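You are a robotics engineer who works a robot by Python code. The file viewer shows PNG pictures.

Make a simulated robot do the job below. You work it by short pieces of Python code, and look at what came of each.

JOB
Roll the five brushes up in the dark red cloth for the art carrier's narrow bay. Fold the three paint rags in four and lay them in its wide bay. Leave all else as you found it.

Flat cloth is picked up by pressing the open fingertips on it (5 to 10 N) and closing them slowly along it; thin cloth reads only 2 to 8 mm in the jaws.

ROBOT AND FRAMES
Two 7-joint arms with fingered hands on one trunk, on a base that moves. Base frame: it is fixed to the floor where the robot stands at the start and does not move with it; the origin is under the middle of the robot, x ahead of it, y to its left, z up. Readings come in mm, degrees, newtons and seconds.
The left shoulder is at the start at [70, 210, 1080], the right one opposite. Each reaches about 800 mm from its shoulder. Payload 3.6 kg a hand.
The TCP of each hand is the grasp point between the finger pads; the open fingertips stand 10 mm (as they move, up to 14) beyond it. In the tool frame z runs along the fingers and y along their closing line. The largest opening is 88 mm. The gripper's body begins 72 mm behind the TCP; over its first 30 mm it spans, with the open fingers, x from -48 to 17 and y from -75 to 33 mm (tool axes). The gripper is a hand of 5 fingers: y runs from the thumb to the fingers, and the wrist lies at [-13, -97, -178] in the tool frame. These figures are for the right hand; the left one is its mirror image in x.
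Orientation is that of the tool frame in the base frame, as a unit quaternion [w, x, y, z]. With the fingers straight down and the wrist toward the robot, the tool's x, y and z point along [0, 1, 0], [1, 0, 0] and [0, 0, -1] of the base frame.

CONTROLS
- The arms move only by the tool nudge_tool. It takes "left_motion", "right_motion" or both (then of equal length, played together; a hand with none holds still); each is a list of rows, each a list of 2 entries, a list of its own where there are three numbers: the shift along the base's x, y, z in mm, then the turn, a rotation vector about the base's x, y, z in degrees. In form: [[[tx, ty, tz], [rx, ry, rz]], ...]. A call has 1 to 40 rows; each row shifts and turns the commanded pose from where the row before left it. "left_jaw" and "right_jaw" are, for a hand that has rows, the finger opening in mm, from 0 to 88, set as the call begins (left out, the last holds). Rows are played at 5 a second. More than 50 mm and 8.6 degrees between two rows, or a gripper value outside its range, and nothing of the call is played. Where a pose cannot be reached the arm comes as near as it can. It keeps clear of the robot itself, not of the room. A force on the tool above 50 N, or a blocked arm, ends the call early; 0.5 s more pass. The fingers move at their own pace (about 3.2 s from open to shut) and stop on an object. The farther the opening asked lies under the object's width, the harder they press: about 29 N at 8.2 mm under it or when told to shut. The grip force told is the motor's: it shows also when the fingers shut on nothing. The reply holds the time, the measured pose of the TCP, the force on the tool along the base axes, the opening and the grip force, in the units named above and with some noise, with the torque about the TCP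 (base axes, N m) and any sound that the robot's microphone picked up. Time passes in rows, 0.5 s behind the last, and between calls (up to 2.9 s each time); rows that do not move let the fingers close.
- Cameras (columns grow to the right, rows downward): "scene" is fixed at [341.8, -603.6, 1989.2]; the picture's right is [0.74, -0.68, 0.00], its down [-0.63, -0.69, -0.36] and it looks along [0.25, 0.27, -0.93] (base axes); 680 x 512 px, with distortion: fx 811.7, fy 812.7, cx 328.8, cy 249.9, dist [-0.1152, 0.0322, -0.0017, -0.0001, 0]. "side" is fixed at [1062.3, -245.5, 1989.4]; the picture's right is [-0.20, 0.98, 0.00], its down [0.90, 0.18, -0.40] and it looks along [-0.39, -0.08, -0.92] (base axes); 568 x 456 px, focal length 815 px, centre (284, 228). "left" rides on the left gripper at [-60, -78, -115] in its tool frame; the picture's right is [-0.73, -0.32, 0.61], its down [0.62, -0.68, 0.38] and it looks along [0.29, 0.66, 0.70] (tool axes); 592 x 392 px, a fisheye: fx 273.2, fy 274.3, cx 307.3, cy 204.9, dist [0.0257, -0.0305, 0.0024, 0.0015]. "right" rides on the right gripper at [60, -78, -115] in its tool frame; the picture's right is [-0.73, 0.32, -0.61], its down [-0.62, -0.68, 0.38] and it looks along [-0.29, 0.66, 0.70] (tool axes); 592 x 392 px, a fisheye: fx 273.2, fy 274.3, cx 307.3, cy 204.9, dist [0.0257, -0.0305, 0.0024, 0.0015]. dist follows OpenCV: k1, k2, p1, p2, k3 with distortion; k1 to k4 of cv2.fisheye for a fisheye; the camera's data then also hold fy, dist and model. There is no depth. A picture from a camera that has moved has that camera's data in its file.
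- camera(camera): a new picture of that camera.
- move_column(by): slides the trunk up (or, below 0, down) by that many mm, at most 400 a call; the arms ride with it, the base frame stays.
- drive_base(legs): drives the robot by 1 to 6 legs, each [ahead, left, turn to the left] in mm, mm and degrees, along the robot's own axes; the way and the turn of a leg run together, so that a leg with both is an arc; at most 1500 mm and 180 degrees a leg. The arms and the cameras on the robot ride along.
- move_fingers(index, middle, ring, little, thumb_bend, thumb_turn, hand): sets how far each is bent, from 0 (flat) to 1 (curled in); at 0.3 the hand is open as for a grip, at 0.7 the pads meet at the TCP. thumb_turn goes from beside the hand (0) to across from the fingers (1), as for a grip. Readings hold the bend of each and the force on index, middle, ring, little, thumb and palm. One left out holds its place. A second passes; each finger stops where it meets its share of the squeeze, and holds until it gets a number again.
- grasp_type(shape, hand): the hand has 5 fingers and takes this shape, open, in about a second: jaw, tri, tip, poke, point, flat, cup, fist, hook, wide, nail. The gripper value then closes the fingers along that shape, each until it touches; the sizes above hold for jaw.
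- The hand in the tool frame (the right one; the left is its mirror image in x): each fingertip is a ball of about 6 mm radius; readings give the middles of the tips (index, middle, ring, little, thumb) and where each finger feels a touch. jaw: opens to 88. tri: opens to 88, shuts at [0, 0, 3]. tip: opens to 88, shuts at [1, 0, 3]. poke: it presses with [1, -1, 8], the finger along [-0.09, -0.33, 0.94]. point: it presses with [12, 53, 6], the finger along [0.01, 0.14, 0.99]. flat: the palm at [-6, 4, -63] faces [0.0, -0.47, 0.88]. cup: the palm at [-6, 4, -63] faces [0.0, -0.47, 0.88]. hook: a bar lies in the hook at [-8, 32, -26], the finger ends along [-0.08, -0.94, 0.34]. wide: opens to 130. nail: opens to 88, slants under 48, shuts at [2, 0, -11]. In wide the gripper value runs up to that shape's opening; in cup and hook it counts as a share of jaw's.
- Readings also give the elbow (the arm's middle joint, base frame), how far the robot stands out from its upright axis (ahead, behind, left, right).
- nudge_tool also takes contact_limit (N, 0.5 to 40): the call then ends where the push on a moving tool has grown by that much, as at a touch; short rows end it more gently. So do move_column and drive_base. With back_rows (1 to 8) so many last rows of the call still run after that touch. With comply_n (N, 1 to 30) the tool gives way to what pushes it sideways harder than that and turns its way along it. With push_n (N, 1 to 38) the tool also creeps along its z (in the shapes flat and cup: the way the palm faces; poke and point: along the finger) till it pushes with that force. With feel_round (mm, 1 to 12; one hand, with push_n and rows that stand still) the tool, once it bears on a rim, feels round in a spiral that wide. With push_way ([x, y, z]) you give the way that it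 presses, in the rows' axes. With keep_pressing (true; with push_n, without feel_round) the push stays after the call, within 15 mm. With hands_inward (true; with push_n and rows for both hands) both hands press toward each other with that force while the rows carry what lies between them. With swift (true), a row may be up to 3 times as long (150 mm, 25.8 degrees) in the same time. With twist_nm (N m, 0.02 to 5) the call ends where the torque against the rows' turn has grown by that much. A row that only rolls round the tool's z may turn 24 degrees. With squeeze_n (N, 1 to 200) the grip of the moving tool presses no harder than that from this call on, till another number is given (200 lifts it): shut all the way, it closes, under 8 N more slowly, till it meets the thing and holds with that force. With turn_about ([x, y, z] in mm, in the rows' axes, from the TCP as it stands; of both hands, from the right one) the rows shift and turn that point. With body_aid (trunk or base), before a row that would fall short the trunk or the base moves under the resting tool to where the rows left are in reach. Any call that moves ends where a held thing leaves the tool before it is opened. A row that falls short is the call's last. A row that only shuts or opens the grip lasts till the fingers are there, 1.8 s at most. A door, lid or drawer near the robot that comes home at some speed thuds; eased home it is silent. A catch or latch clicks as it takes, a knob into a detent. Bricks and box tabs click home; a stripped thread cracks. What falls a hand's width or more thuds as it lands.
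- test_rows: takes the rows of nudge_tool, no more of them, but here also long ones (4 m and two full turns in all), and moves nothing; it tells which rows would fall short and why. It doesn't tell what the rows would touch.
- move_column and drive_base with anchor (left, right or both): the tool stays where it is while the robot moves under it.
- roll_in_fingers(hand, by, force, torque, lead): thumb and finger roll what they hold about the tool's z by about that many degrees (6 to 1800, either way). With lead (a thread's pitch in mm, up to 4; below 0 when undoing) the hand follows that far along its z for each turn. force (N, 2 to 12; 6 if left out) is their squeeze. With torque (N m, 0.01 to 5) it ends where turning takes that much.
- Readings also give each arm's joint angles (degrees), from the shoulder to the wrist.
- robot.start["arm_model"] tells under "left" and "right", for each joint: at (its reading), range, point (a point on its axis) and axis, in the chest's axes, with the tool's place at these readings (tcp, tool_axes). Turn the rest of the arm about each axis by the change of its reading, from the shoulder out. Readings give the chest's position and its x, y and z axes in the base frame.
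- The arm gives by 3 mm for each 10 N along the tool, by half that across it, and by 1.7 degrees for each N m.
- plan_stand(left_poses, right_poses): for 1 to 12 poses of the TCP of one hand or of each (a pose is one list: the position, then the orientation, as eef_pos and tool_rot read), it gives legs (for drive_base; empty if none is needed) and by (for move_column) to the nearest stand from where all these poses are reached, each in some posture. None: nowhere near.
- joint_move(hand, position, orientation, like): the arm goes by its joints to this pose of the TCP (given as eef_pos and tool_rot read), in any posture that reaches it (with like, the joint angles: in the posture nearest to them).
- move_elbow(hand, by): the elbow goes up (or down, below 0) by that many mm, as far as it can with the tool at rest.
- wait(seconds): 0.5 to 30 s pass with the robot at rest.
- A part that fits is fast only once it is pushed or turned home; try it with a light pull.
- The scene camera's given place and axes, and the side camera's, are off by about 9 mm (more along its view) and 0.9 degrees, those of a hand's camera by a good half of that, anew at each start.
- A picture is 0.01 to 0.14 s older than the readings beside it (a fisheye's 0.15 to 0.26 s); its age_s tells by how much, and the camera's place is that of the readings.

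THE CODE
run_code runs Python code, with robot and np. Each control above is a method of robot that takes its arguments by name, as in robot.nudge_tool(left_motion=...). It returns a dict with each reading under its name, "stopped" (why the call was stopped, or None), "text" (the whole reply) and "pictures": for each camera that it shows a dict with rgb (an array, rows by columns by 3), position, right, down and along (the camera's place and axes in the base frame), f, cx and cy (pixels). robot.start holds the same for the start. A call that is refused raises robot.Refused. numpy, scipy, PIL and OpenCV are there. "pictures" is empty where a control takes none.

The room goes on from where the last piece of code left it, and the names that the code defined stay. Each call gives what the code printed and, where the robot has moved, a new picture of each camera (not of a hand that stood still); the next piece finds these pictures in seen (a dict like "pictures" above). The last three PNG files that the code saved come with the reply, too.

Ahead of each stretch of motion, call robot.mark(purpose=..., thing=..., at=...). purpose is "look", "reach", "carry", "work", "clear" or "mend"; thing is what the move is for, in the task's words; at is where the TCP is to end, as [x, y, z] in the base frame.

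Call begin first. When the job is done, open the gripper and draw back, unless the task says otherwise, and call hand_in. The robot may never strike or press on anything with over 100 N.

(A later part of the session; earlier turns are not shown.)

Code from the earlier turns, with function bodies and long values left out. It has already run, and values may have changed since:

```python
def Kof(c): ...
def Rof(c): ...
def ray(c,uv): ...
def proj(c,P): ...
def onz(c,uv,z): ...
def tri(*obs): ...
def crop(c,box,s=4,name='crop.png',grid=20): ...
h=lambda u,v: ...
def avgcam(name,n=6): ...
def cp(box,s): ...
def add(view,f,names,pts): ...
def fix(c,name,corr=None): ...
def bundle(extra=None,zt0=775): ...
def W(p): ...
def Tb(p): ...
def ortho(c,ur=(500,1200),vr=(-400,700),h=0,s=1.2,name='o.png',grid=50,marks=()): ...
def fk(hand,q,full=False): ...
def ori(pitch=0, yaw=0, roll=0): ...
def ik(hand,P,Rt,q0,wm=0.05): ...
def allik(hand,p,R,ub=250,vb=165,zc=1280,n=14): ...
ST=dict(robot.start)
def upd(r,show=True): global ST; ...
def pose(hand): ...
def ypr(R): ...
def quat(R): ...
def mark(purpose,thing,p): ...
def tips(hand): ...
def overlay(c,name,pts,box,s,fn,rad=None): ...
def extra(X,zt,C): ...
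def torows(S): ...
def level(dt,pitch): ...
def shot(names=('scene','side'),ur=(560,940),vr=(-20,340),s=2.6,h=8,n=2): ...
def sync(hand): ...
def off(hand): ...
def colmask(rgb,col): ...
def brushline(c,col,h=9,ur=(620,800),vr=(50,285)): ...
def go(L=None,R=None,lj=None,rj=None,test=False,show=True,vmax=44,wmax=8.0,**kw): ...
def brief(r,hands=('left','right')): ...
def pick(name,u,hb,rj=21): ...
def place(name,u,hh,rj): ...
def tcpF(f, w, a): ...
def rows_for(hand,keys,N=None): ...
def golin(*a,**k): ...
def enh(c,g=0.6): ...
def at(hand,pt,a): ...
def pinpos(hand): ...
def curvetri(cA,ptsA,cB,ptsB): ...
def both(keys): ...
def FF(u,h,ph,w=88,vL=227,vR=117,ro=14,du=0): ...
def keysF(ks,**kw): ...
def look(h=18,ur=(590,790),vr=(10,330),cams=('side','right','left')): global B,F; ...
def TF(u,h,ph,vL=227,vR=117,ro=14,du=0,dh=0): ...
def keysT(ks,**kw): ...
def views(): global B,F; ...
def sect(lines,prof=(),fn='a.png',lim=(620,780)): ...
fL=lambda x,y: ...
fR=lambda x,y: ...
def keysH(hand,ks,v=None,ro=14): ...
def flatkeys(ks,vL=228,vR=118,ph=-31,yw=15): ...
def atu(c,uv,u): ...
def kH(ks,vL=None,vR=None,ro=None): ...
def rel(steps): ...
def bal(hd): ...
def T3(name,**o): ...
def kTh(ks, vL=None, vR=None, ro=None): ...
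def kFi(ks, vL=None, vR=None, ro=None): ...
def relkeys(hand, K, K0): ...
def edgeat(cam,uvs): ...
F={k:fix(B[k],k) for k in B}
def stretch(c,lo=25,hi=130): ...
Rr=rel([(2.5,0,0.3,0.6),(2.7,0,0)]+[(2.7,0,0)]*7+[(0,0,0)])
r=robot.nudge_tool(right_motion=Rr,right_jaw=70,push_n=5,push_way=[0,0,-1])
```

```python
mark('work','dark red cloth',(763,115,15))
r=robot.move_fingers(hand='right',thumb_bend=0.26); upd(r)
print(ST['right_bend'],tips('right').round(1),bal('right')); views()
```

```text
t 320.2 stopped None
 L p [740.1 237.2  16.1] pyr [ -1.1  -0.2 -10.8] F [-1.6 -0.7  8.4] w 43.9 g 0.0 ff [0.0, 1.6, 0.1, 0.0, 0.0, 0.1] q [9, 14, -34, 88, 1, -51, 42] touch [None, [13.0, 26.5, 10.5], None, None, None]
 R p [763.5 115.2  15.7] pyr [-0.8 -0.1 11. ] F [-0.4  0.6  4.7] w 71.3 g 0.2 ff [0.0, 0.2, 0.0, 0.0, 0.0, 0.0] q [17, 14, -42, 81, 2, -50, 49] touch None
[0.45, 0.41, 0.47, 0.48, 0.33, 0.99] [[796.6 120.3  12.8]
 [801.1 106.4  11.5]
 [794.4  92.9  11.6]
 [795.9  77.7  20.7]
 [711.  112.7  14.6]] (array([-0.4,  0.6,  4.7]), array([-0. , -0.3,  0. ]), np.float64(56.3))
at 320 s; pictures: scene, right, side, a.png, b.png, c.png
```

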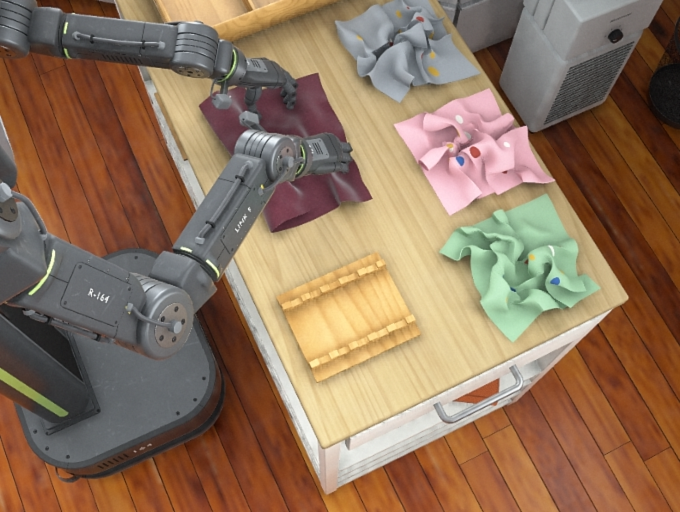

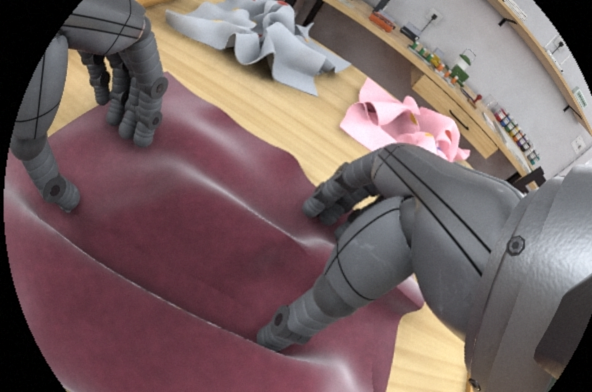

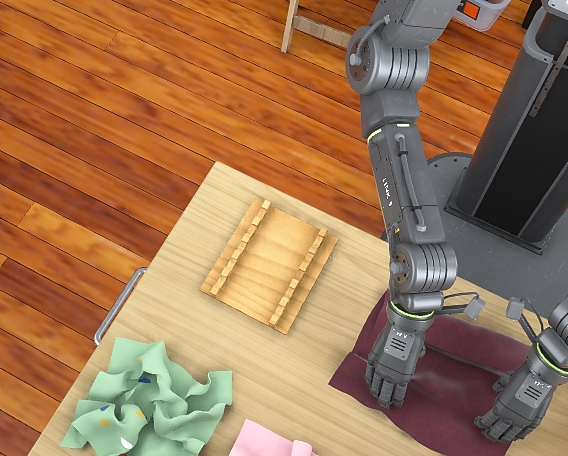

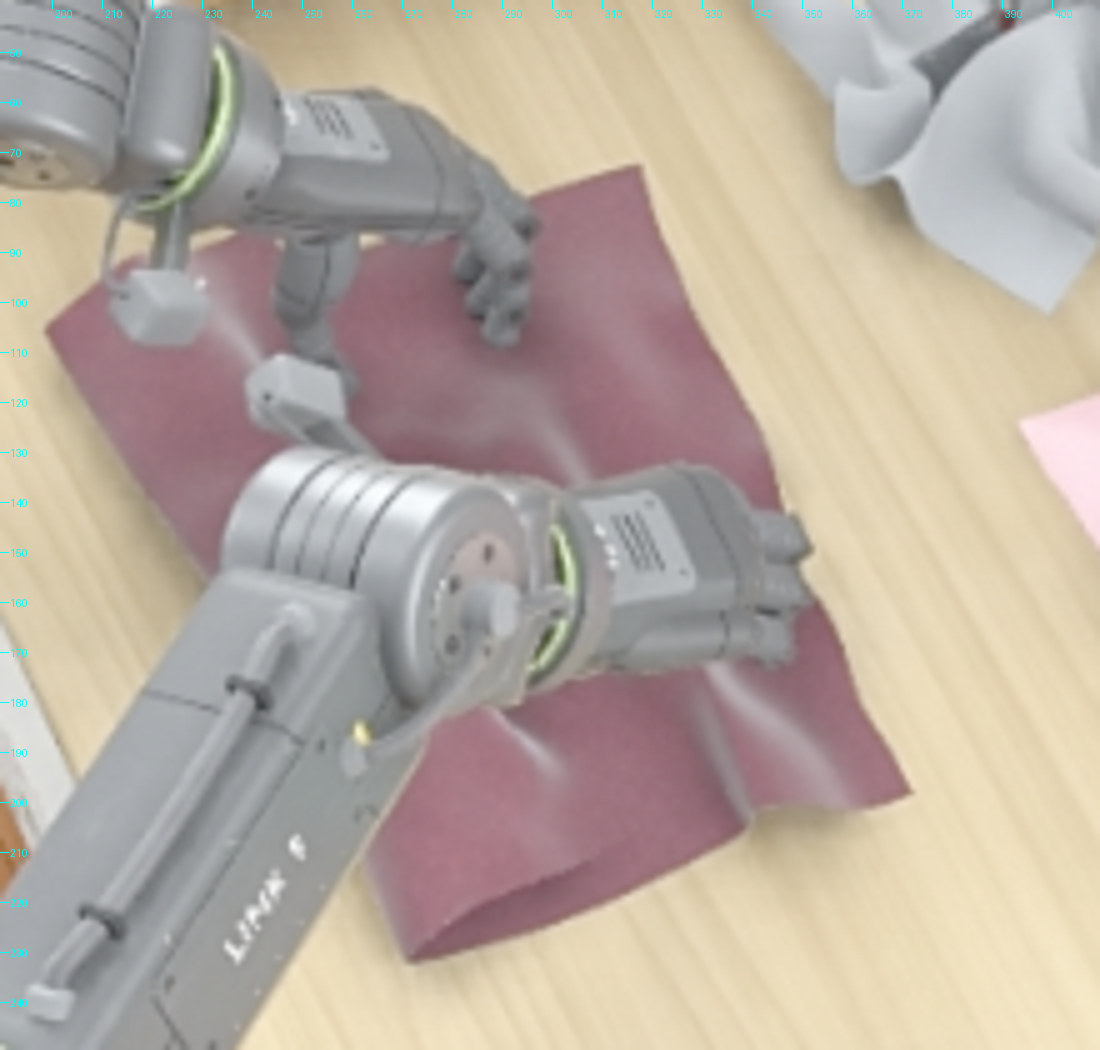

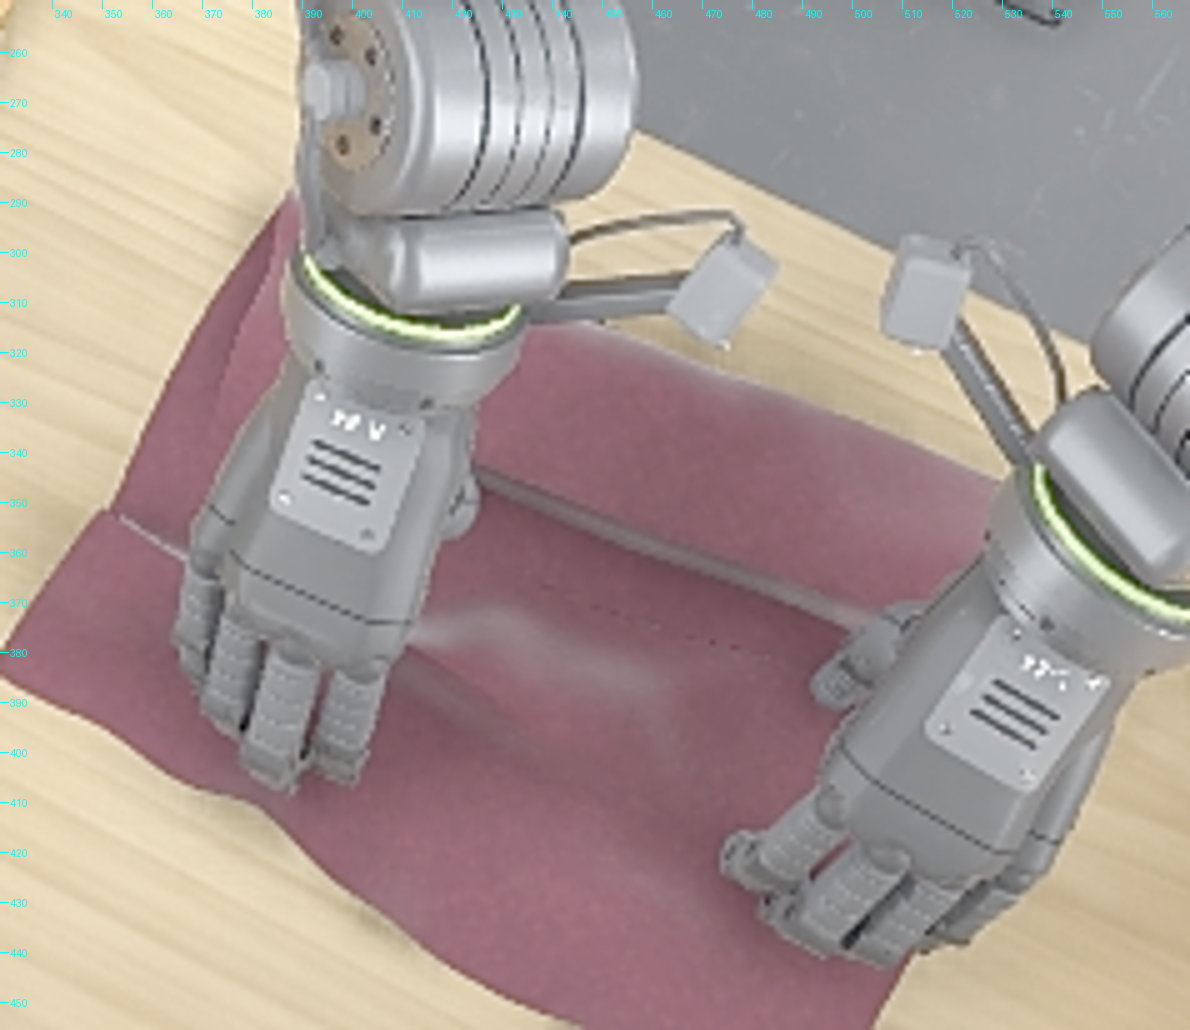

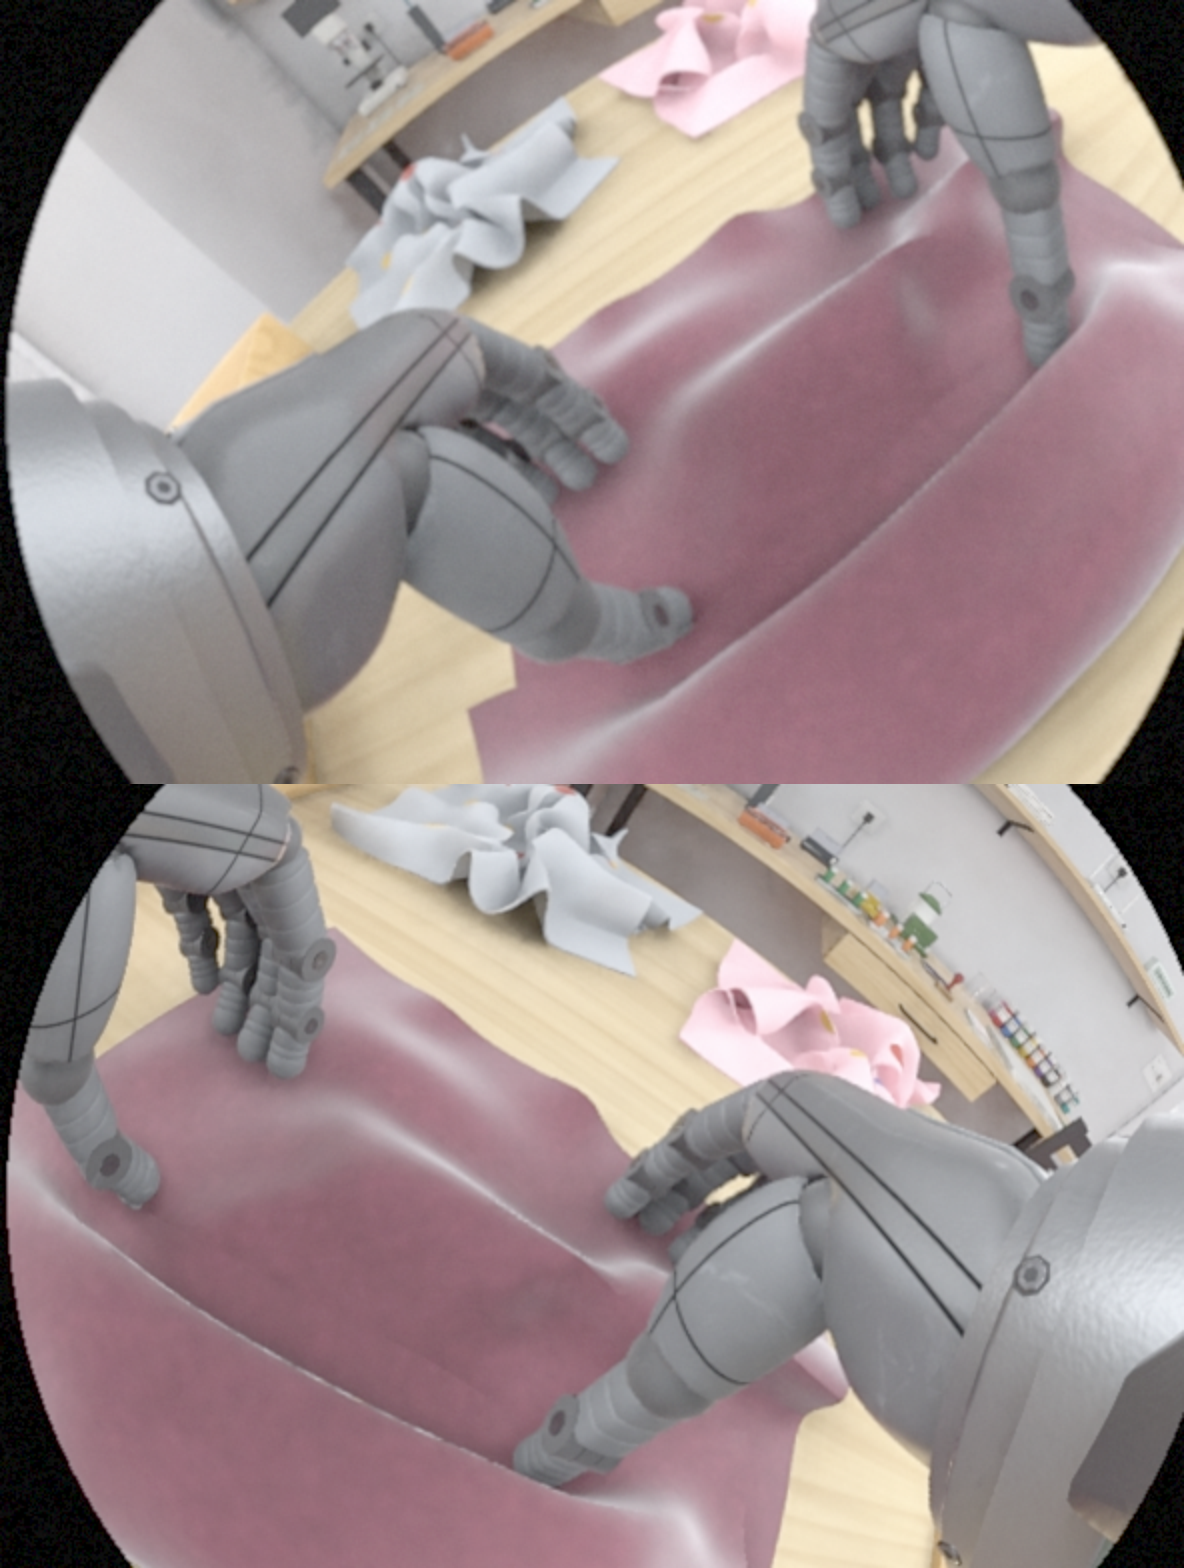

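```python
Fx=F
T3('R thumb tip',left=(523,178),right=(267,337))
print(proj(F['right'],W(tips('right')+[2.7,0,-2])).round(0),proj(F['left'],W(tips('right')+[2.7,0,-2])).round(0))
# wall top line
sect([('side',(440,350)),('side',(470,362)),('left',(450,260)),('left',(400,295)),('right',(150,286)),('right',(220,322)),('side',(455,319)),('side',(500,336))],fn='a.png',lim=(620,780))
ortho(stretch(F['side'],35,120),(600,880),(0,330),8,3,'b.png',25)
ortho(stretch(F['scene'],35,120),(600,880),(0,330),8,3,'c.png',25)
```

```text
R thumb tip [710.4 112.    9.4] [0.5, 0.5]
[[311. 206.]
 [329. 214.]
 [343. 232.]
 [369. 236.]
 [270. 335.]] [[422. 106.]
 [433.  96.]
 [451.  91.]
 [462.  72.]
 [522. 172.]]
at 320 s; pictures: a.png, b.png, c.png
```

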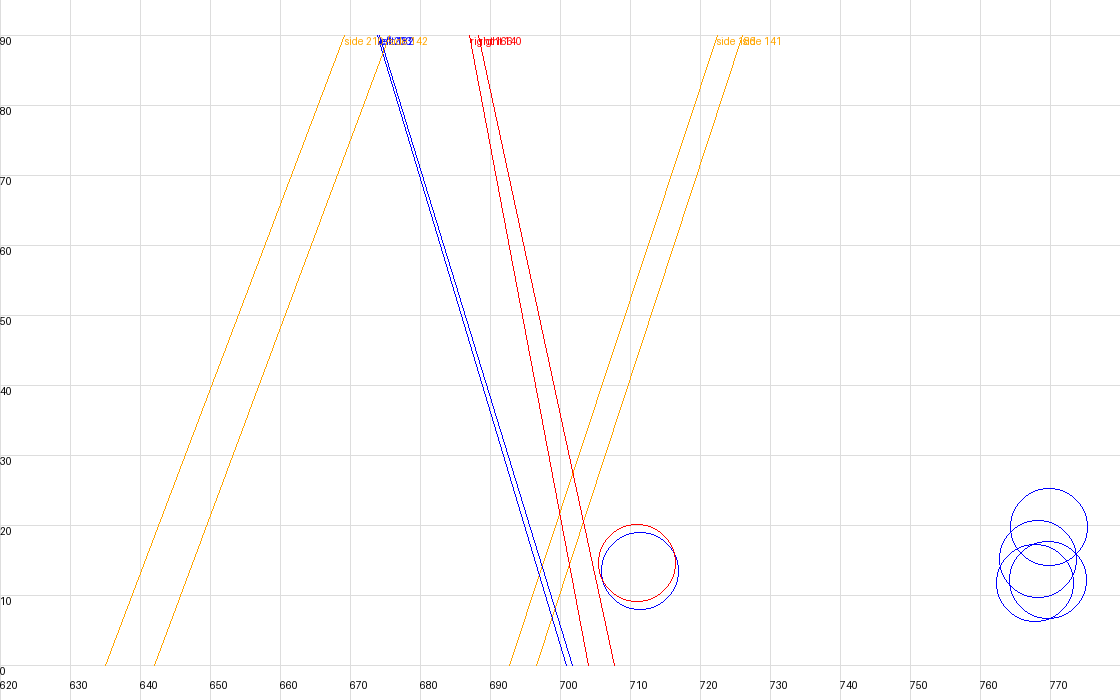

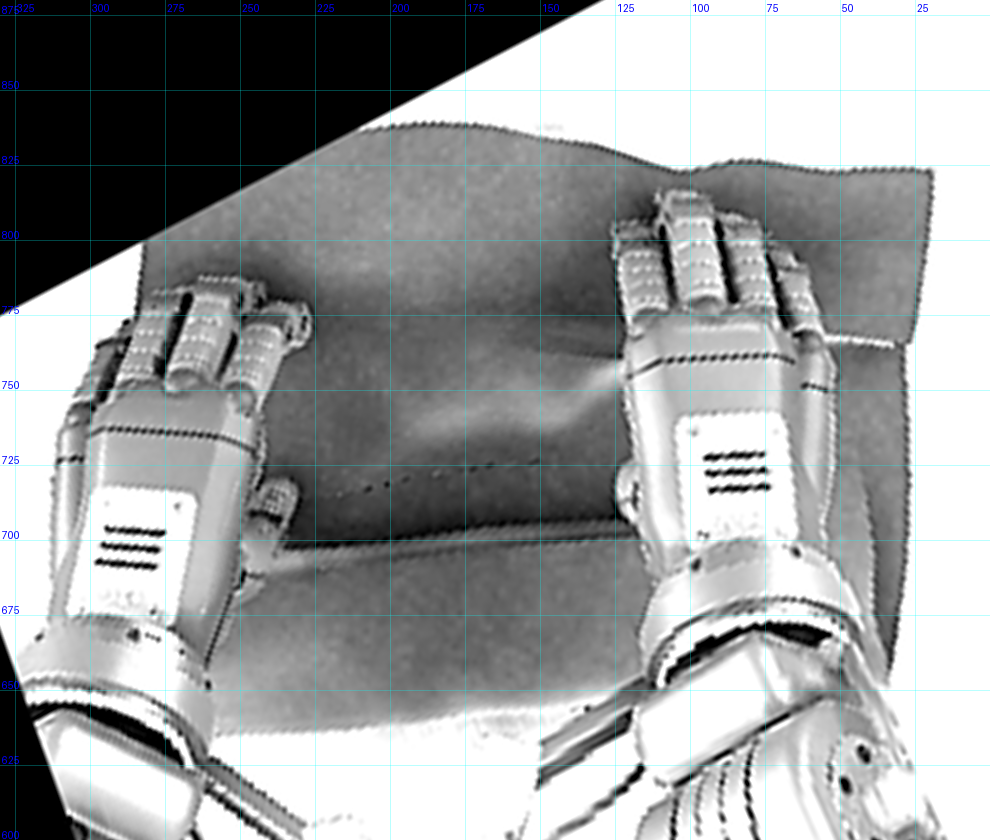

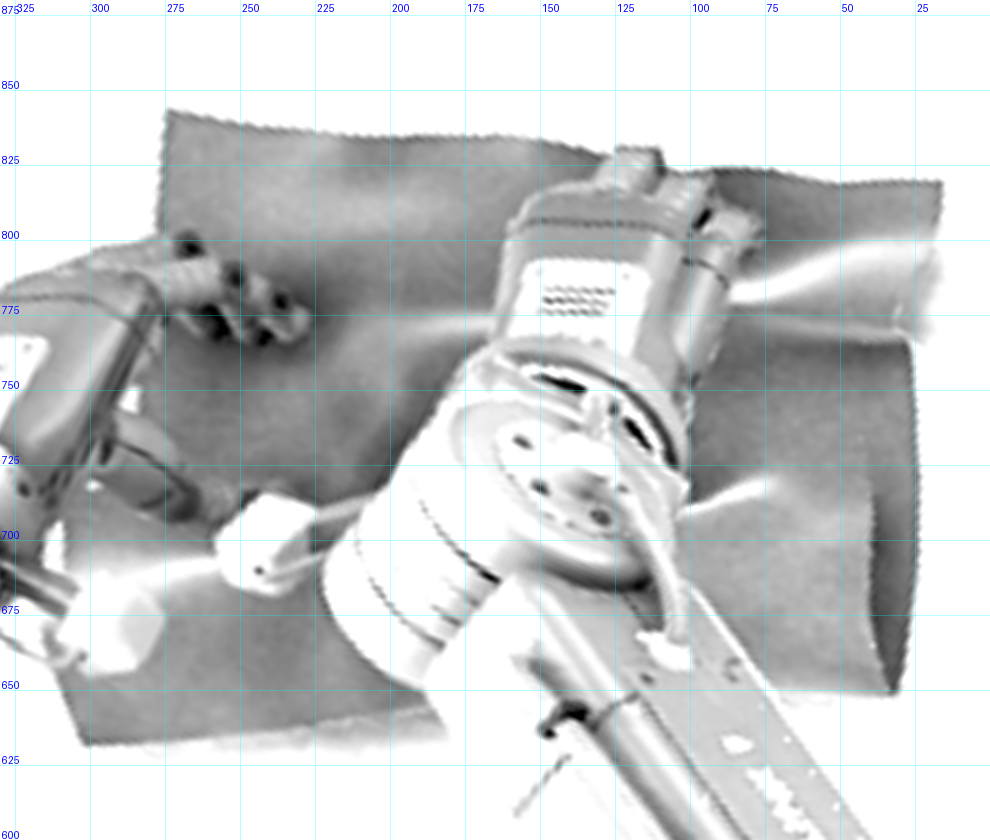

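```python
mark('work','dark red cloth',(740,237,16))
r=robot.move_fingers(hand='left',thumb_bend=0.36); upd(r,False)
print(ST['left_bend'],tips('left')[4].round(1),bal('left'))
r=robot.move_fingers(hand='right',thumb_bend=0.22); upd(r)
print(ST['left_bend'],ST['right_bend'],tips('left')[4].round(1),tips('right')[4].round(1),bal('right')); views()
```

```text
[0.5, 0.5, 0.5, 0.5, 0.36, 1.0] [695.7 239.   11.3] (array([-1.6, -0.6,  8.7]), array([ 0.1, -0.2,  0.1]), np.float64(20.0))
t 322.0 stopped None
 L p [740.1 237.2  16.1] pyr [ -1.   -0.2 -10.8] F [-1.5 -0.9  8.4] w 57.1 g 0.4 ff [0.0, 1.5, 0.0, 0.0, 0.0, 0.1] q [9, 14, -34, 88, 1, -51, 42] touch [None, [13.4, 26.9, 10.1], None, None, None]
 R p [763.5 115.2  15.7] pyr [-0.8 -0.1 11. ] F [-0.9  0.5  4.7] w 74.2 g 0.1 ff [0.0, 0.2, 0.0, 0.0, 0.0, 0.0] q [17, 14, -42, 81, 2, -50, 49] touch None
[0.5, 0.5, 0.5, 0.5, 0.36, 1.0] [0.45, 0.41, 0.47, 0.48, 0.27, 0.99] [695.7 239.   11.3] [709.  111.7  15.4] (array([-0.9,  0.5,  4.7]), array([-0. , -0.3,  0. ]), np.float64(66.5))
at 322 s; pictures: scene, left, side, a.png, b.png, c.png
```

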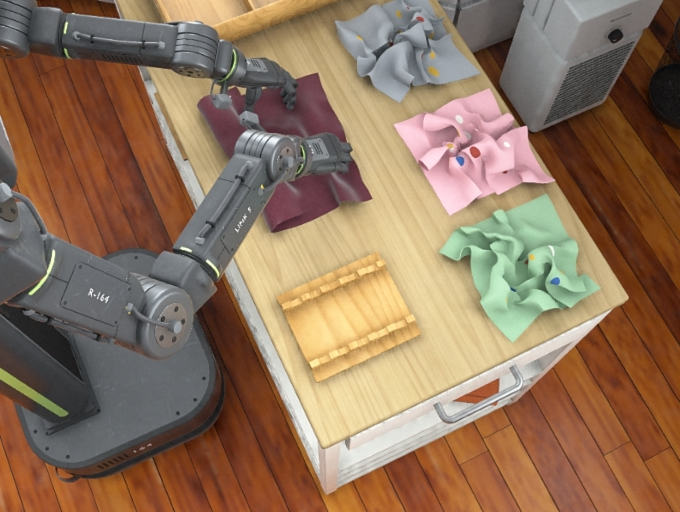

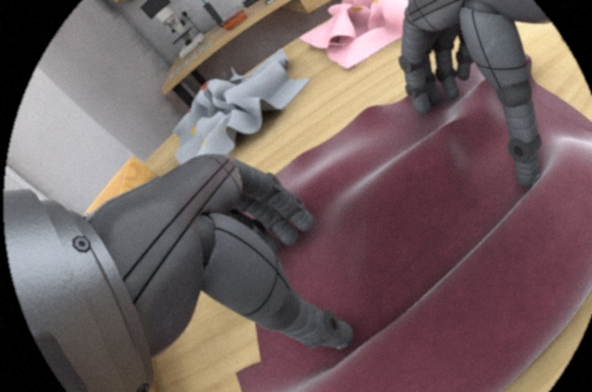

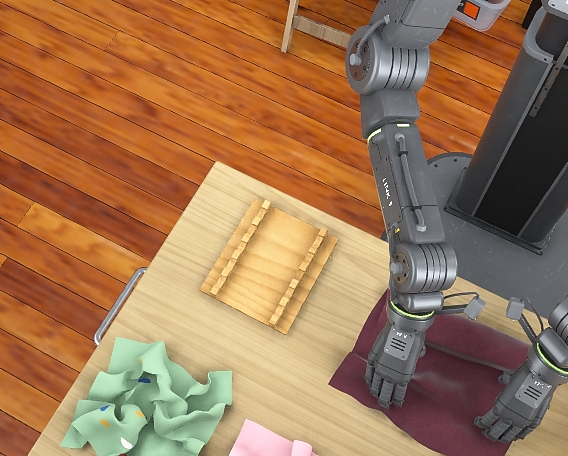

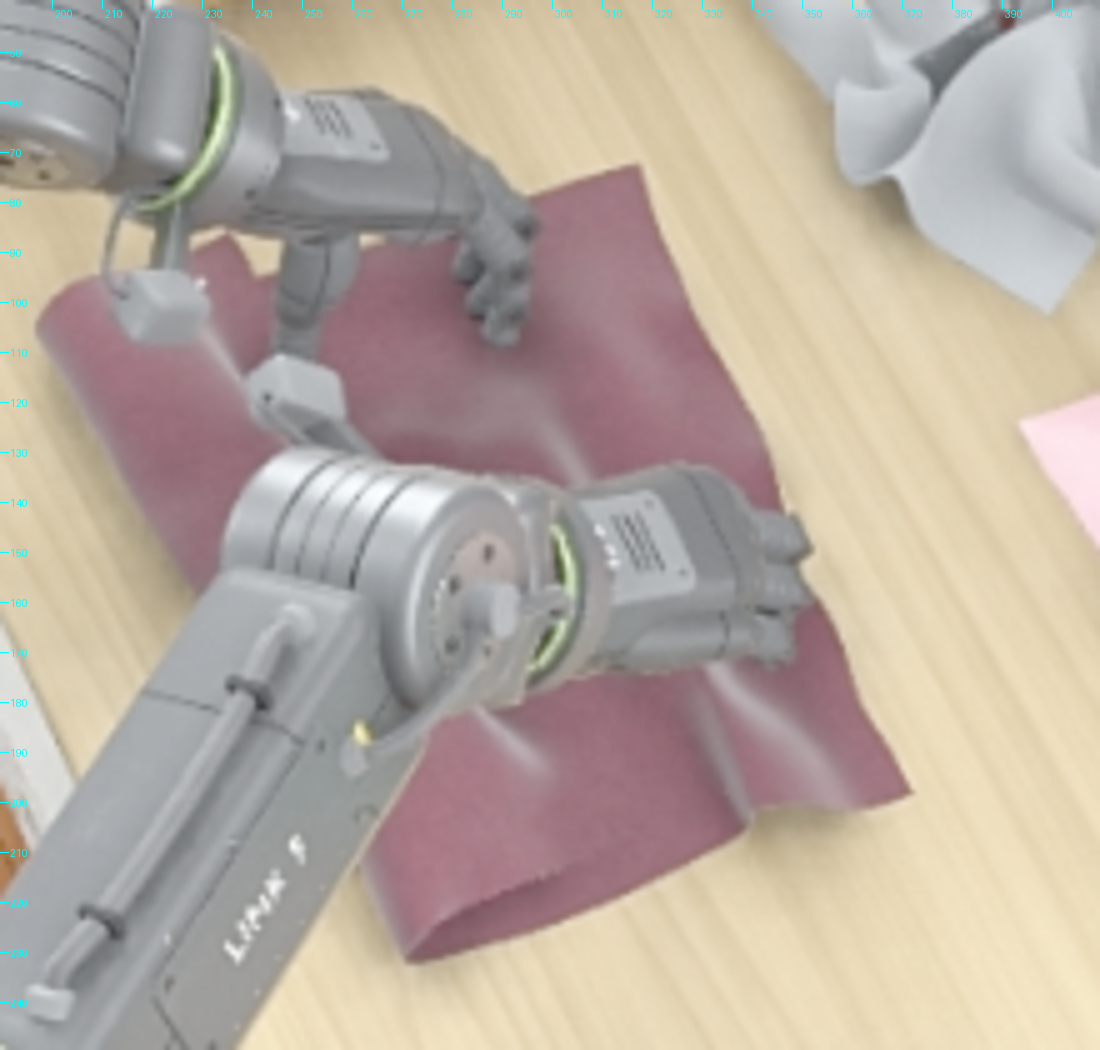

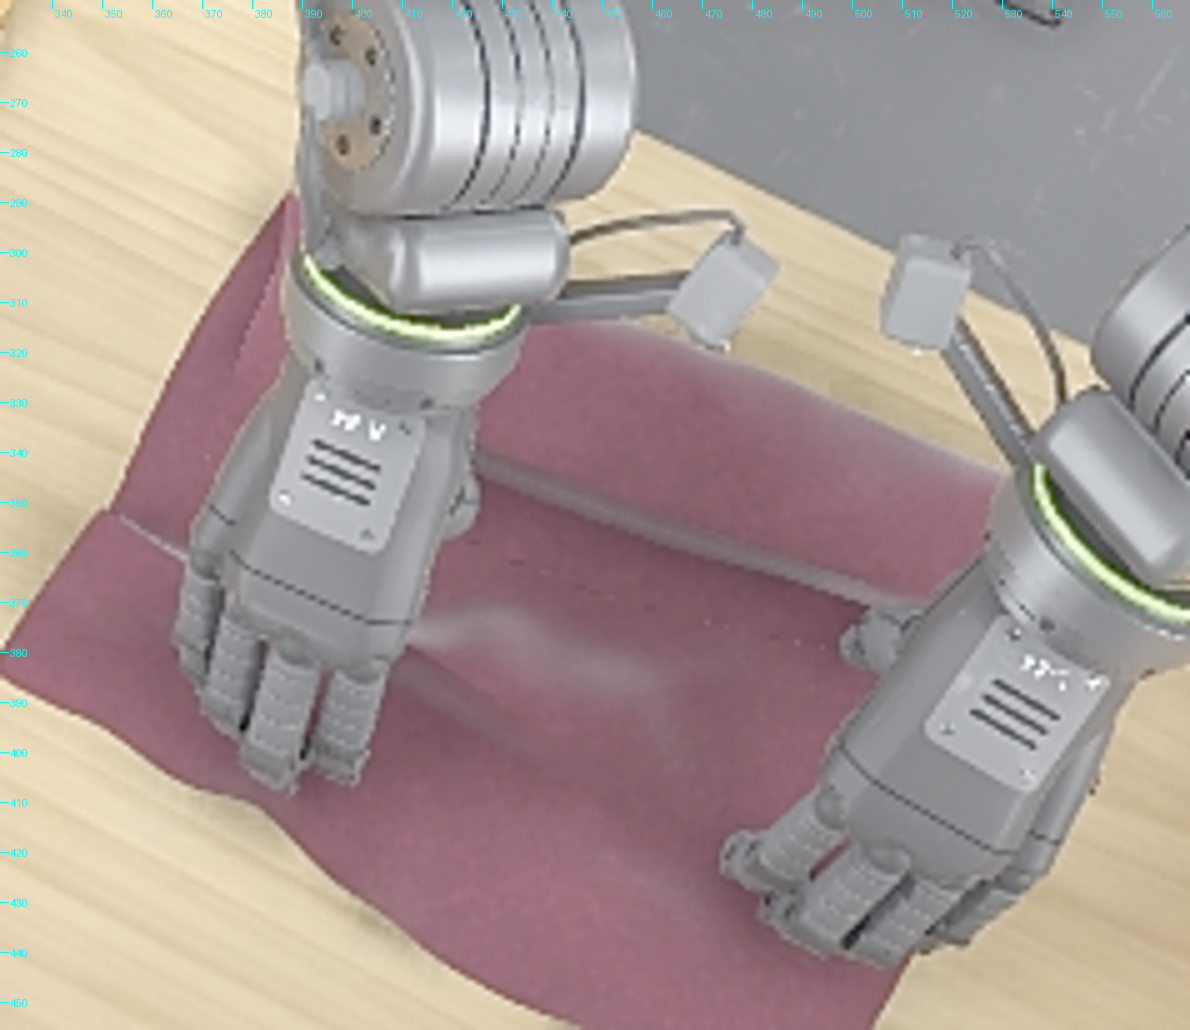

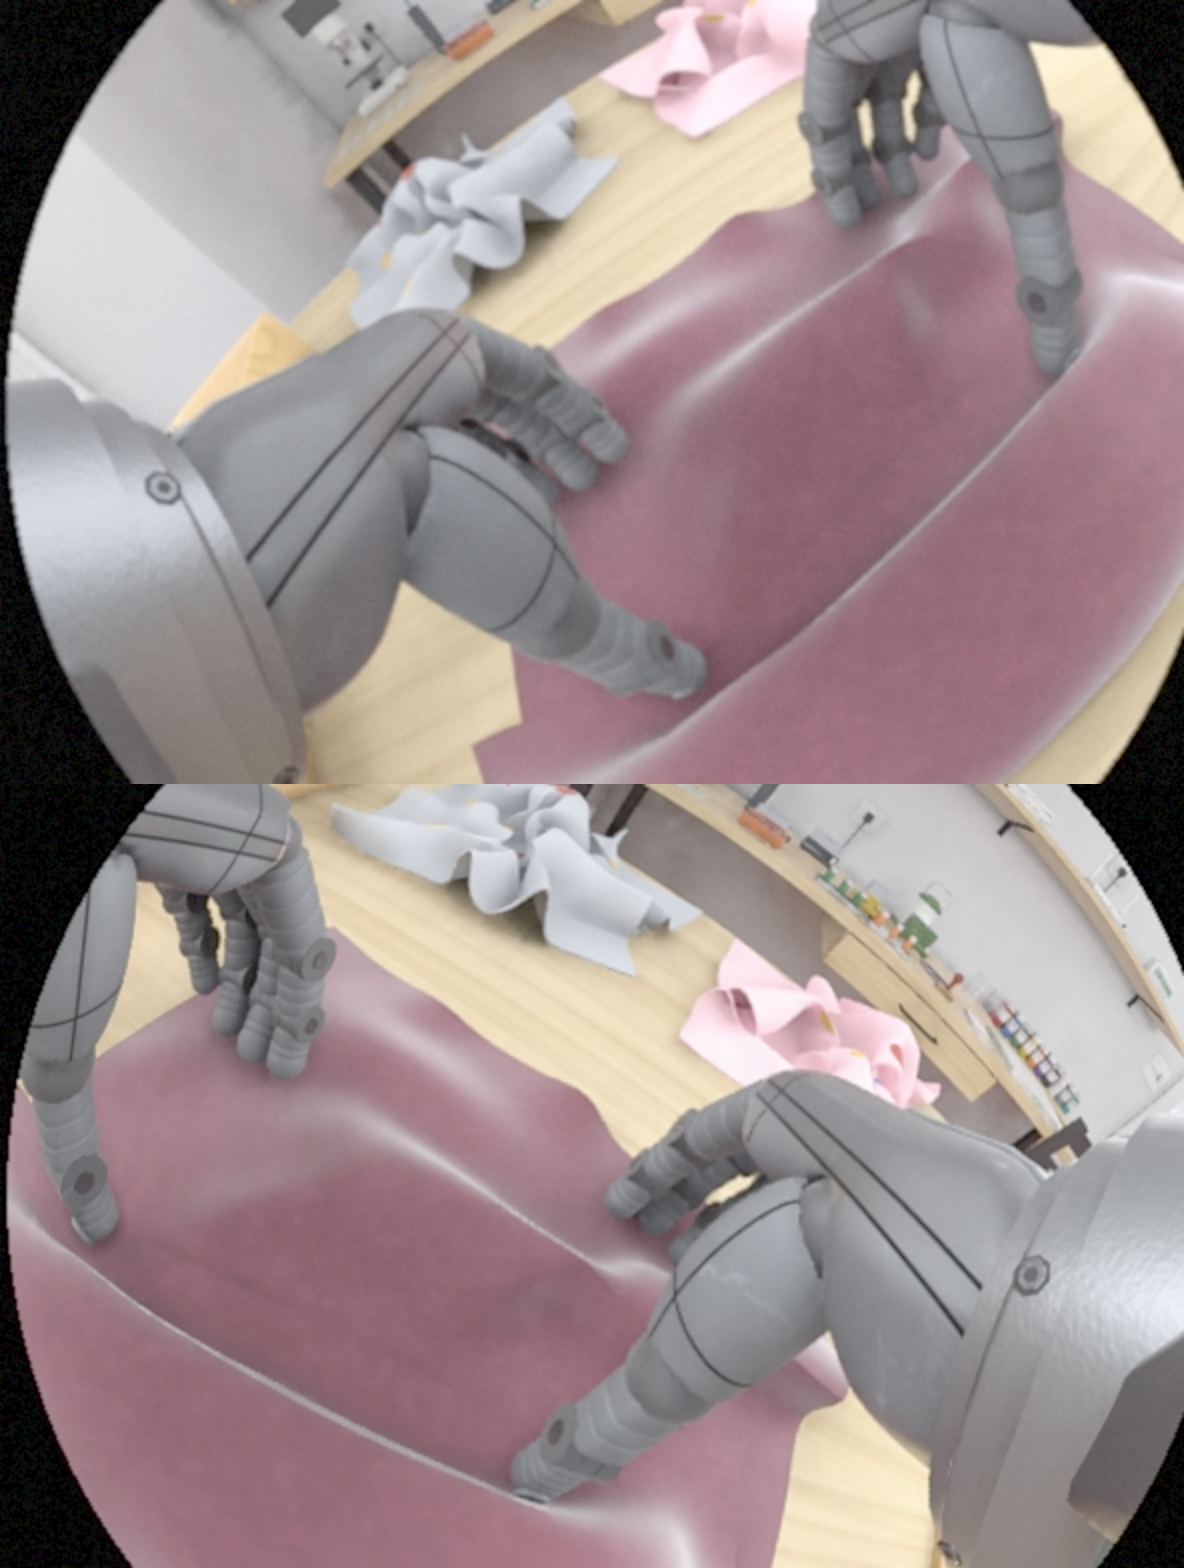

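```python
sync('right')
mark('reach','dark red cloth',(737,118,15))
r=go(R=[(1,(762,115,26),(-1,0,11)),(2,(757,116,29),(-1,0,11)),(6,(738,118,26),(-2,0,11)),(7,(737,118,21),(-2,0,11))],rj=24,show=False)
r=robot.nudge_tool(right_motion=rel([(0,0,-3),(0,0,-2),(0,0,0),(0,0,0)]),push_n=6,push_way=[0,0,-1]); upd(r)
print(ST['right_bend'],tips('right').round(1),bal('right')); views()
ortho(stretch(F['left'],35,120),(600,880),(0,330),6,3,'a.png',25)
```

```text
t 326.1 stopped None
 L p [739.9 237.2  16.3] pyr [ -1.1  -0.2 -10.8] F [-1.9 -0.8  9.1] w 57.1 g 0.5 ff [0.1, 1.6, 0.1, 0.0, 0.1, 0.0] q [9, 14, -34, 88, 1, -51, 42] touch [None, [12.7, 27.0, 10.1], None, None, None]
 R p [738.2 117.8  14.9] pyr [-1.6 -0.  11.2] F [-0.  -0.2  7.1] w 26.4 g 0.0 ff [0.1, 0.9, 0.0, 0.0, 0.0, 0.0] q [13, 14, -42, 86, -2, -51, 51] touch [None, [-12.9, 15.7, 8.9], None, None, None]
[0.59, 0.6, 0.6, 0.59, 0.57, 1.0] [[755.4 122.6  13.4]
 [756.8 109.3  11.1]
 [756.6  95.8  10.9]
 [758.6  81.2  18.1]
 [719.  118.2  11.9]] (array([-0. , -0.2,  7.1]), array([-0.1, -0.1,  0. ]), np.float64(12.7))
at 326 s; pictures: scene, right, side, b.png, c.png, a.png
```

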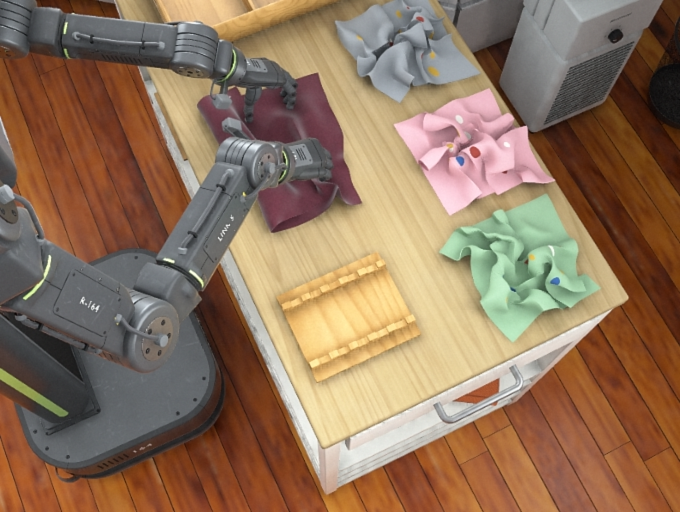

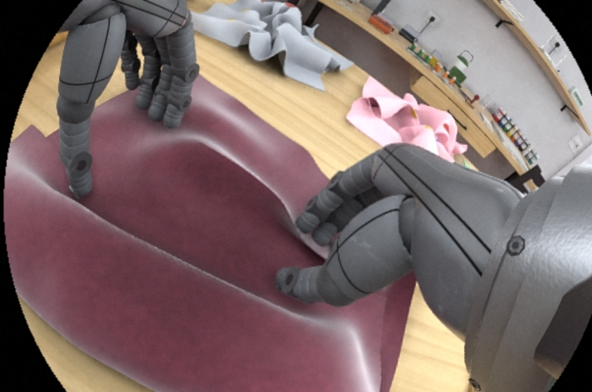

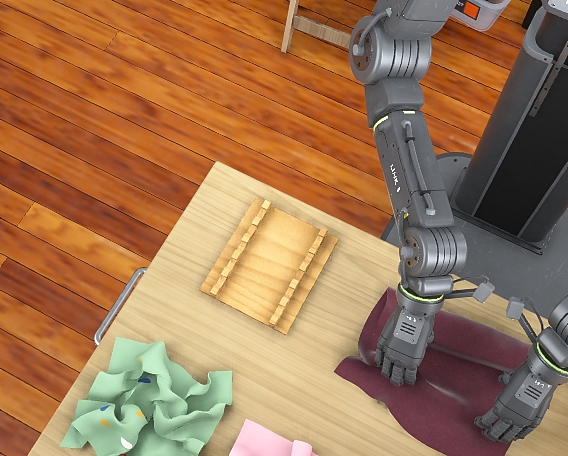

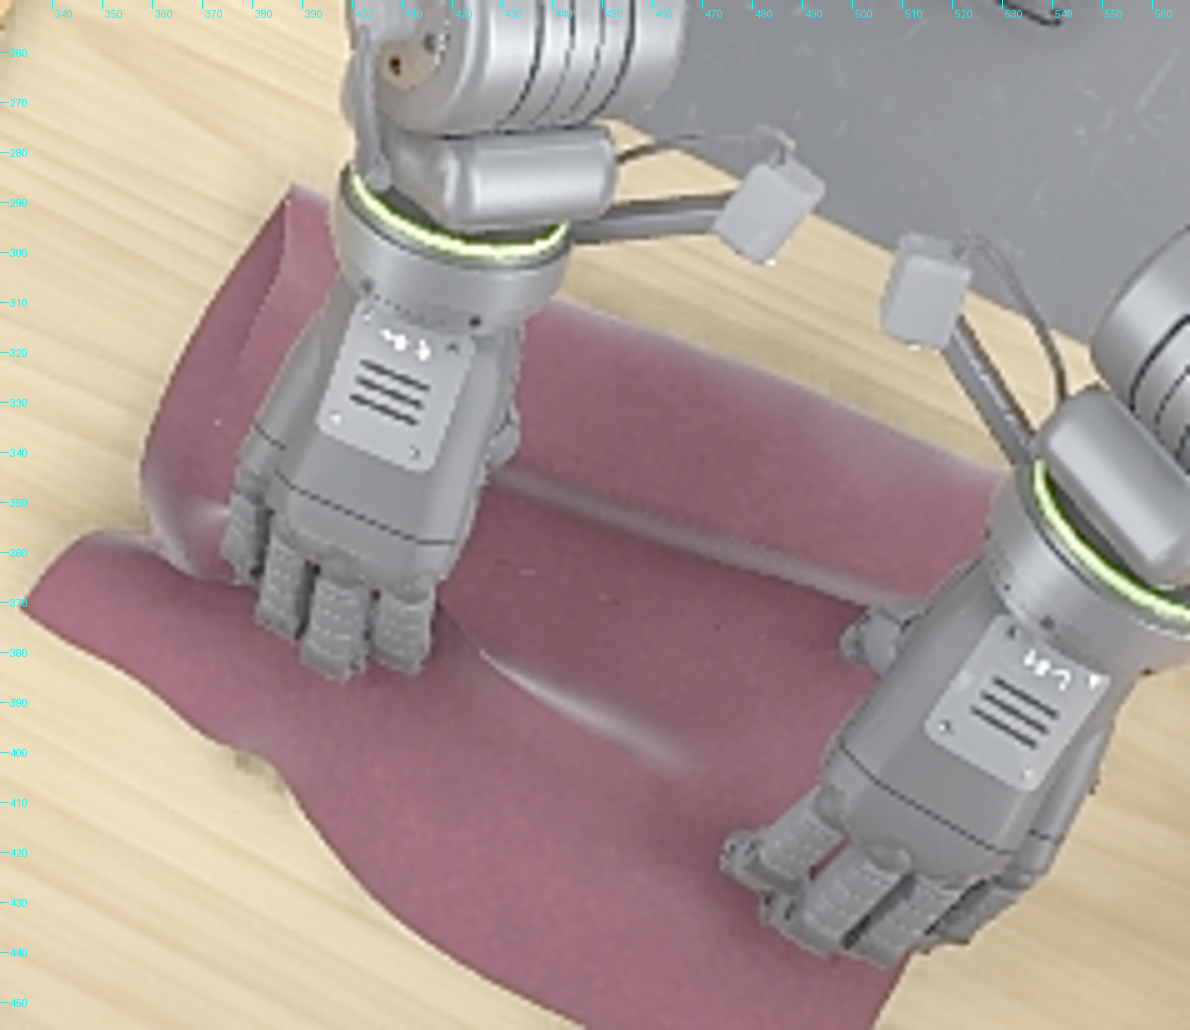

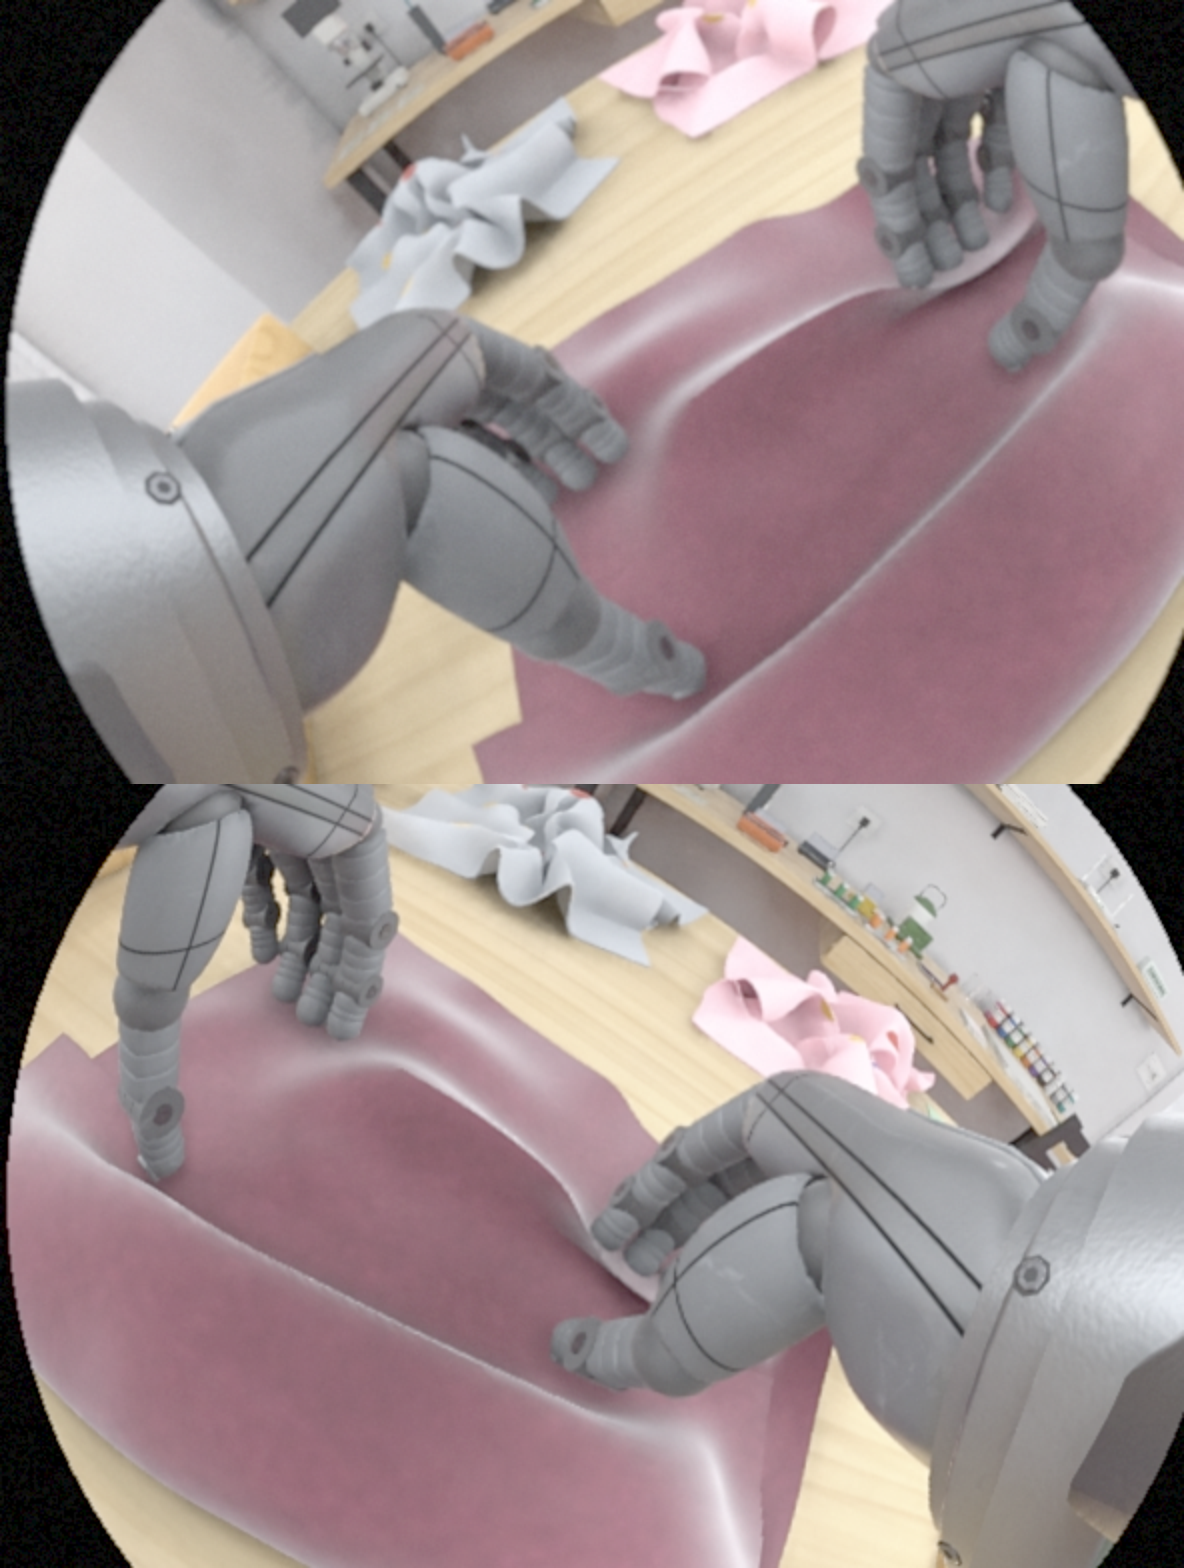

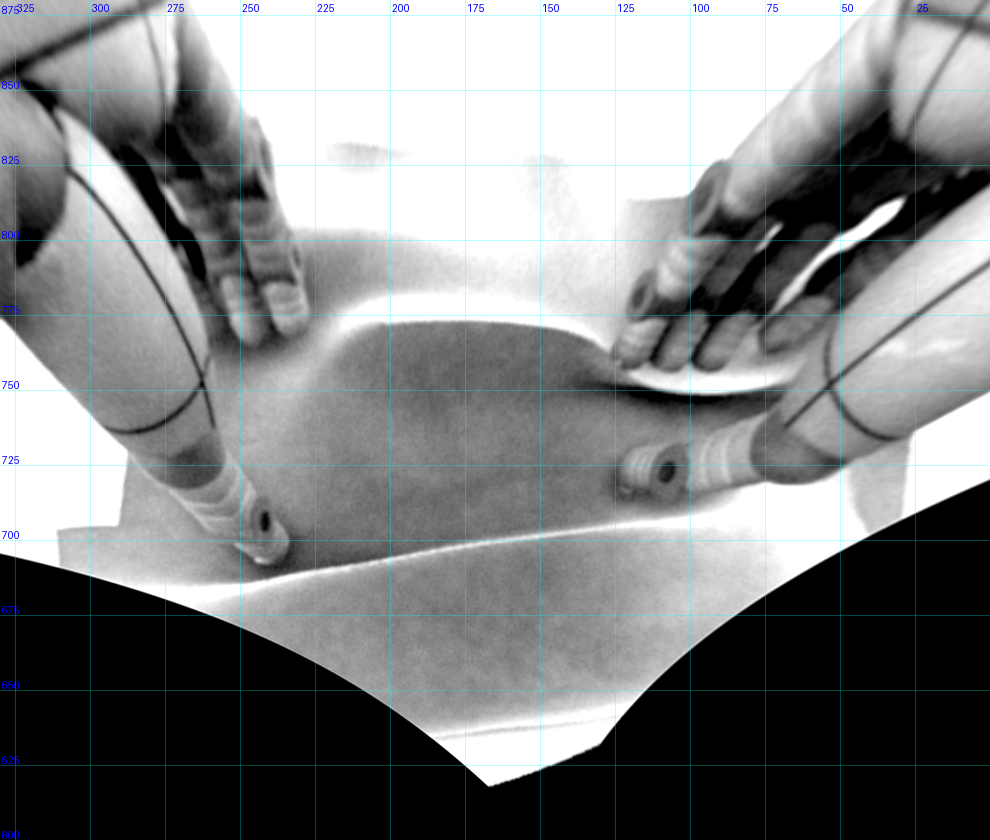

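```python
mark('work','dark red cloth',(738,118,15))
r=robot.move_fingers(hand='right',thumb_bend=0.34); upd(r,False)
print(ST['right_bend'],tips('right')[4].round(1),bal('right'))
r=robot.move_fingers(hand='left',thumb_bend=0.28); upd(r)
print(ST['left_bend'],ST['right_bend'],tips('left')[4].round(1),tips('right')[4].round(1),bal('left')); views()
ortho(stretch(F['side'],35,120),(600,880),(0,330),8,3,'b.png',25)
```

```text
[0.59, 0.59, 0.59, 0.59, 0.36, 1.0] [695.  113.   11.5] (array([1.4, 1.2, 6.4]), array([-0.1, -0.1,  0. ]), np.float64(10.6))
t 328.0 stopped None
 L p [740.1 237.2  16.3] pyr [ -1.1  -0.2 -10.8] F [-2.  -1.1  9.1] w 64.1 g 0.8 ff [0.0, 1.7, 0.1, 0.1, 0.0, 0.1] q [9, 14, -34, 88, 1, -51, 42] touch [None, [12.7, 26.5, 9.7], None, None, None]
 R p [738.7 117.5  15.6] pyr [-1.8 -0.  11.1] F [1.4 1.1 6.8] w 48.0 g 0.5 ff [0.1, 1.0, 0.0, 0.0, 0.0, 0.0] q [12, 15, -42, 86, -2, -51, 51] touch [None, [-12.1, 15.6, 10.0], None, None, None]
[0.5, 0.5, 0.5, 0.5, 0.35, 1.0] [0.59, 0.59, 0.59, 0.59, 0.36, 1.0] [689.1 241.5  13.6] [695.  113.   11.5] (array([-2. , -1.1,  9.1]), array([ 0.2, -0.2,  0.1]), np.float64(22.6))
at 328 s; pictures: scene, right, left, side, a.png, c.png, b.png
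```

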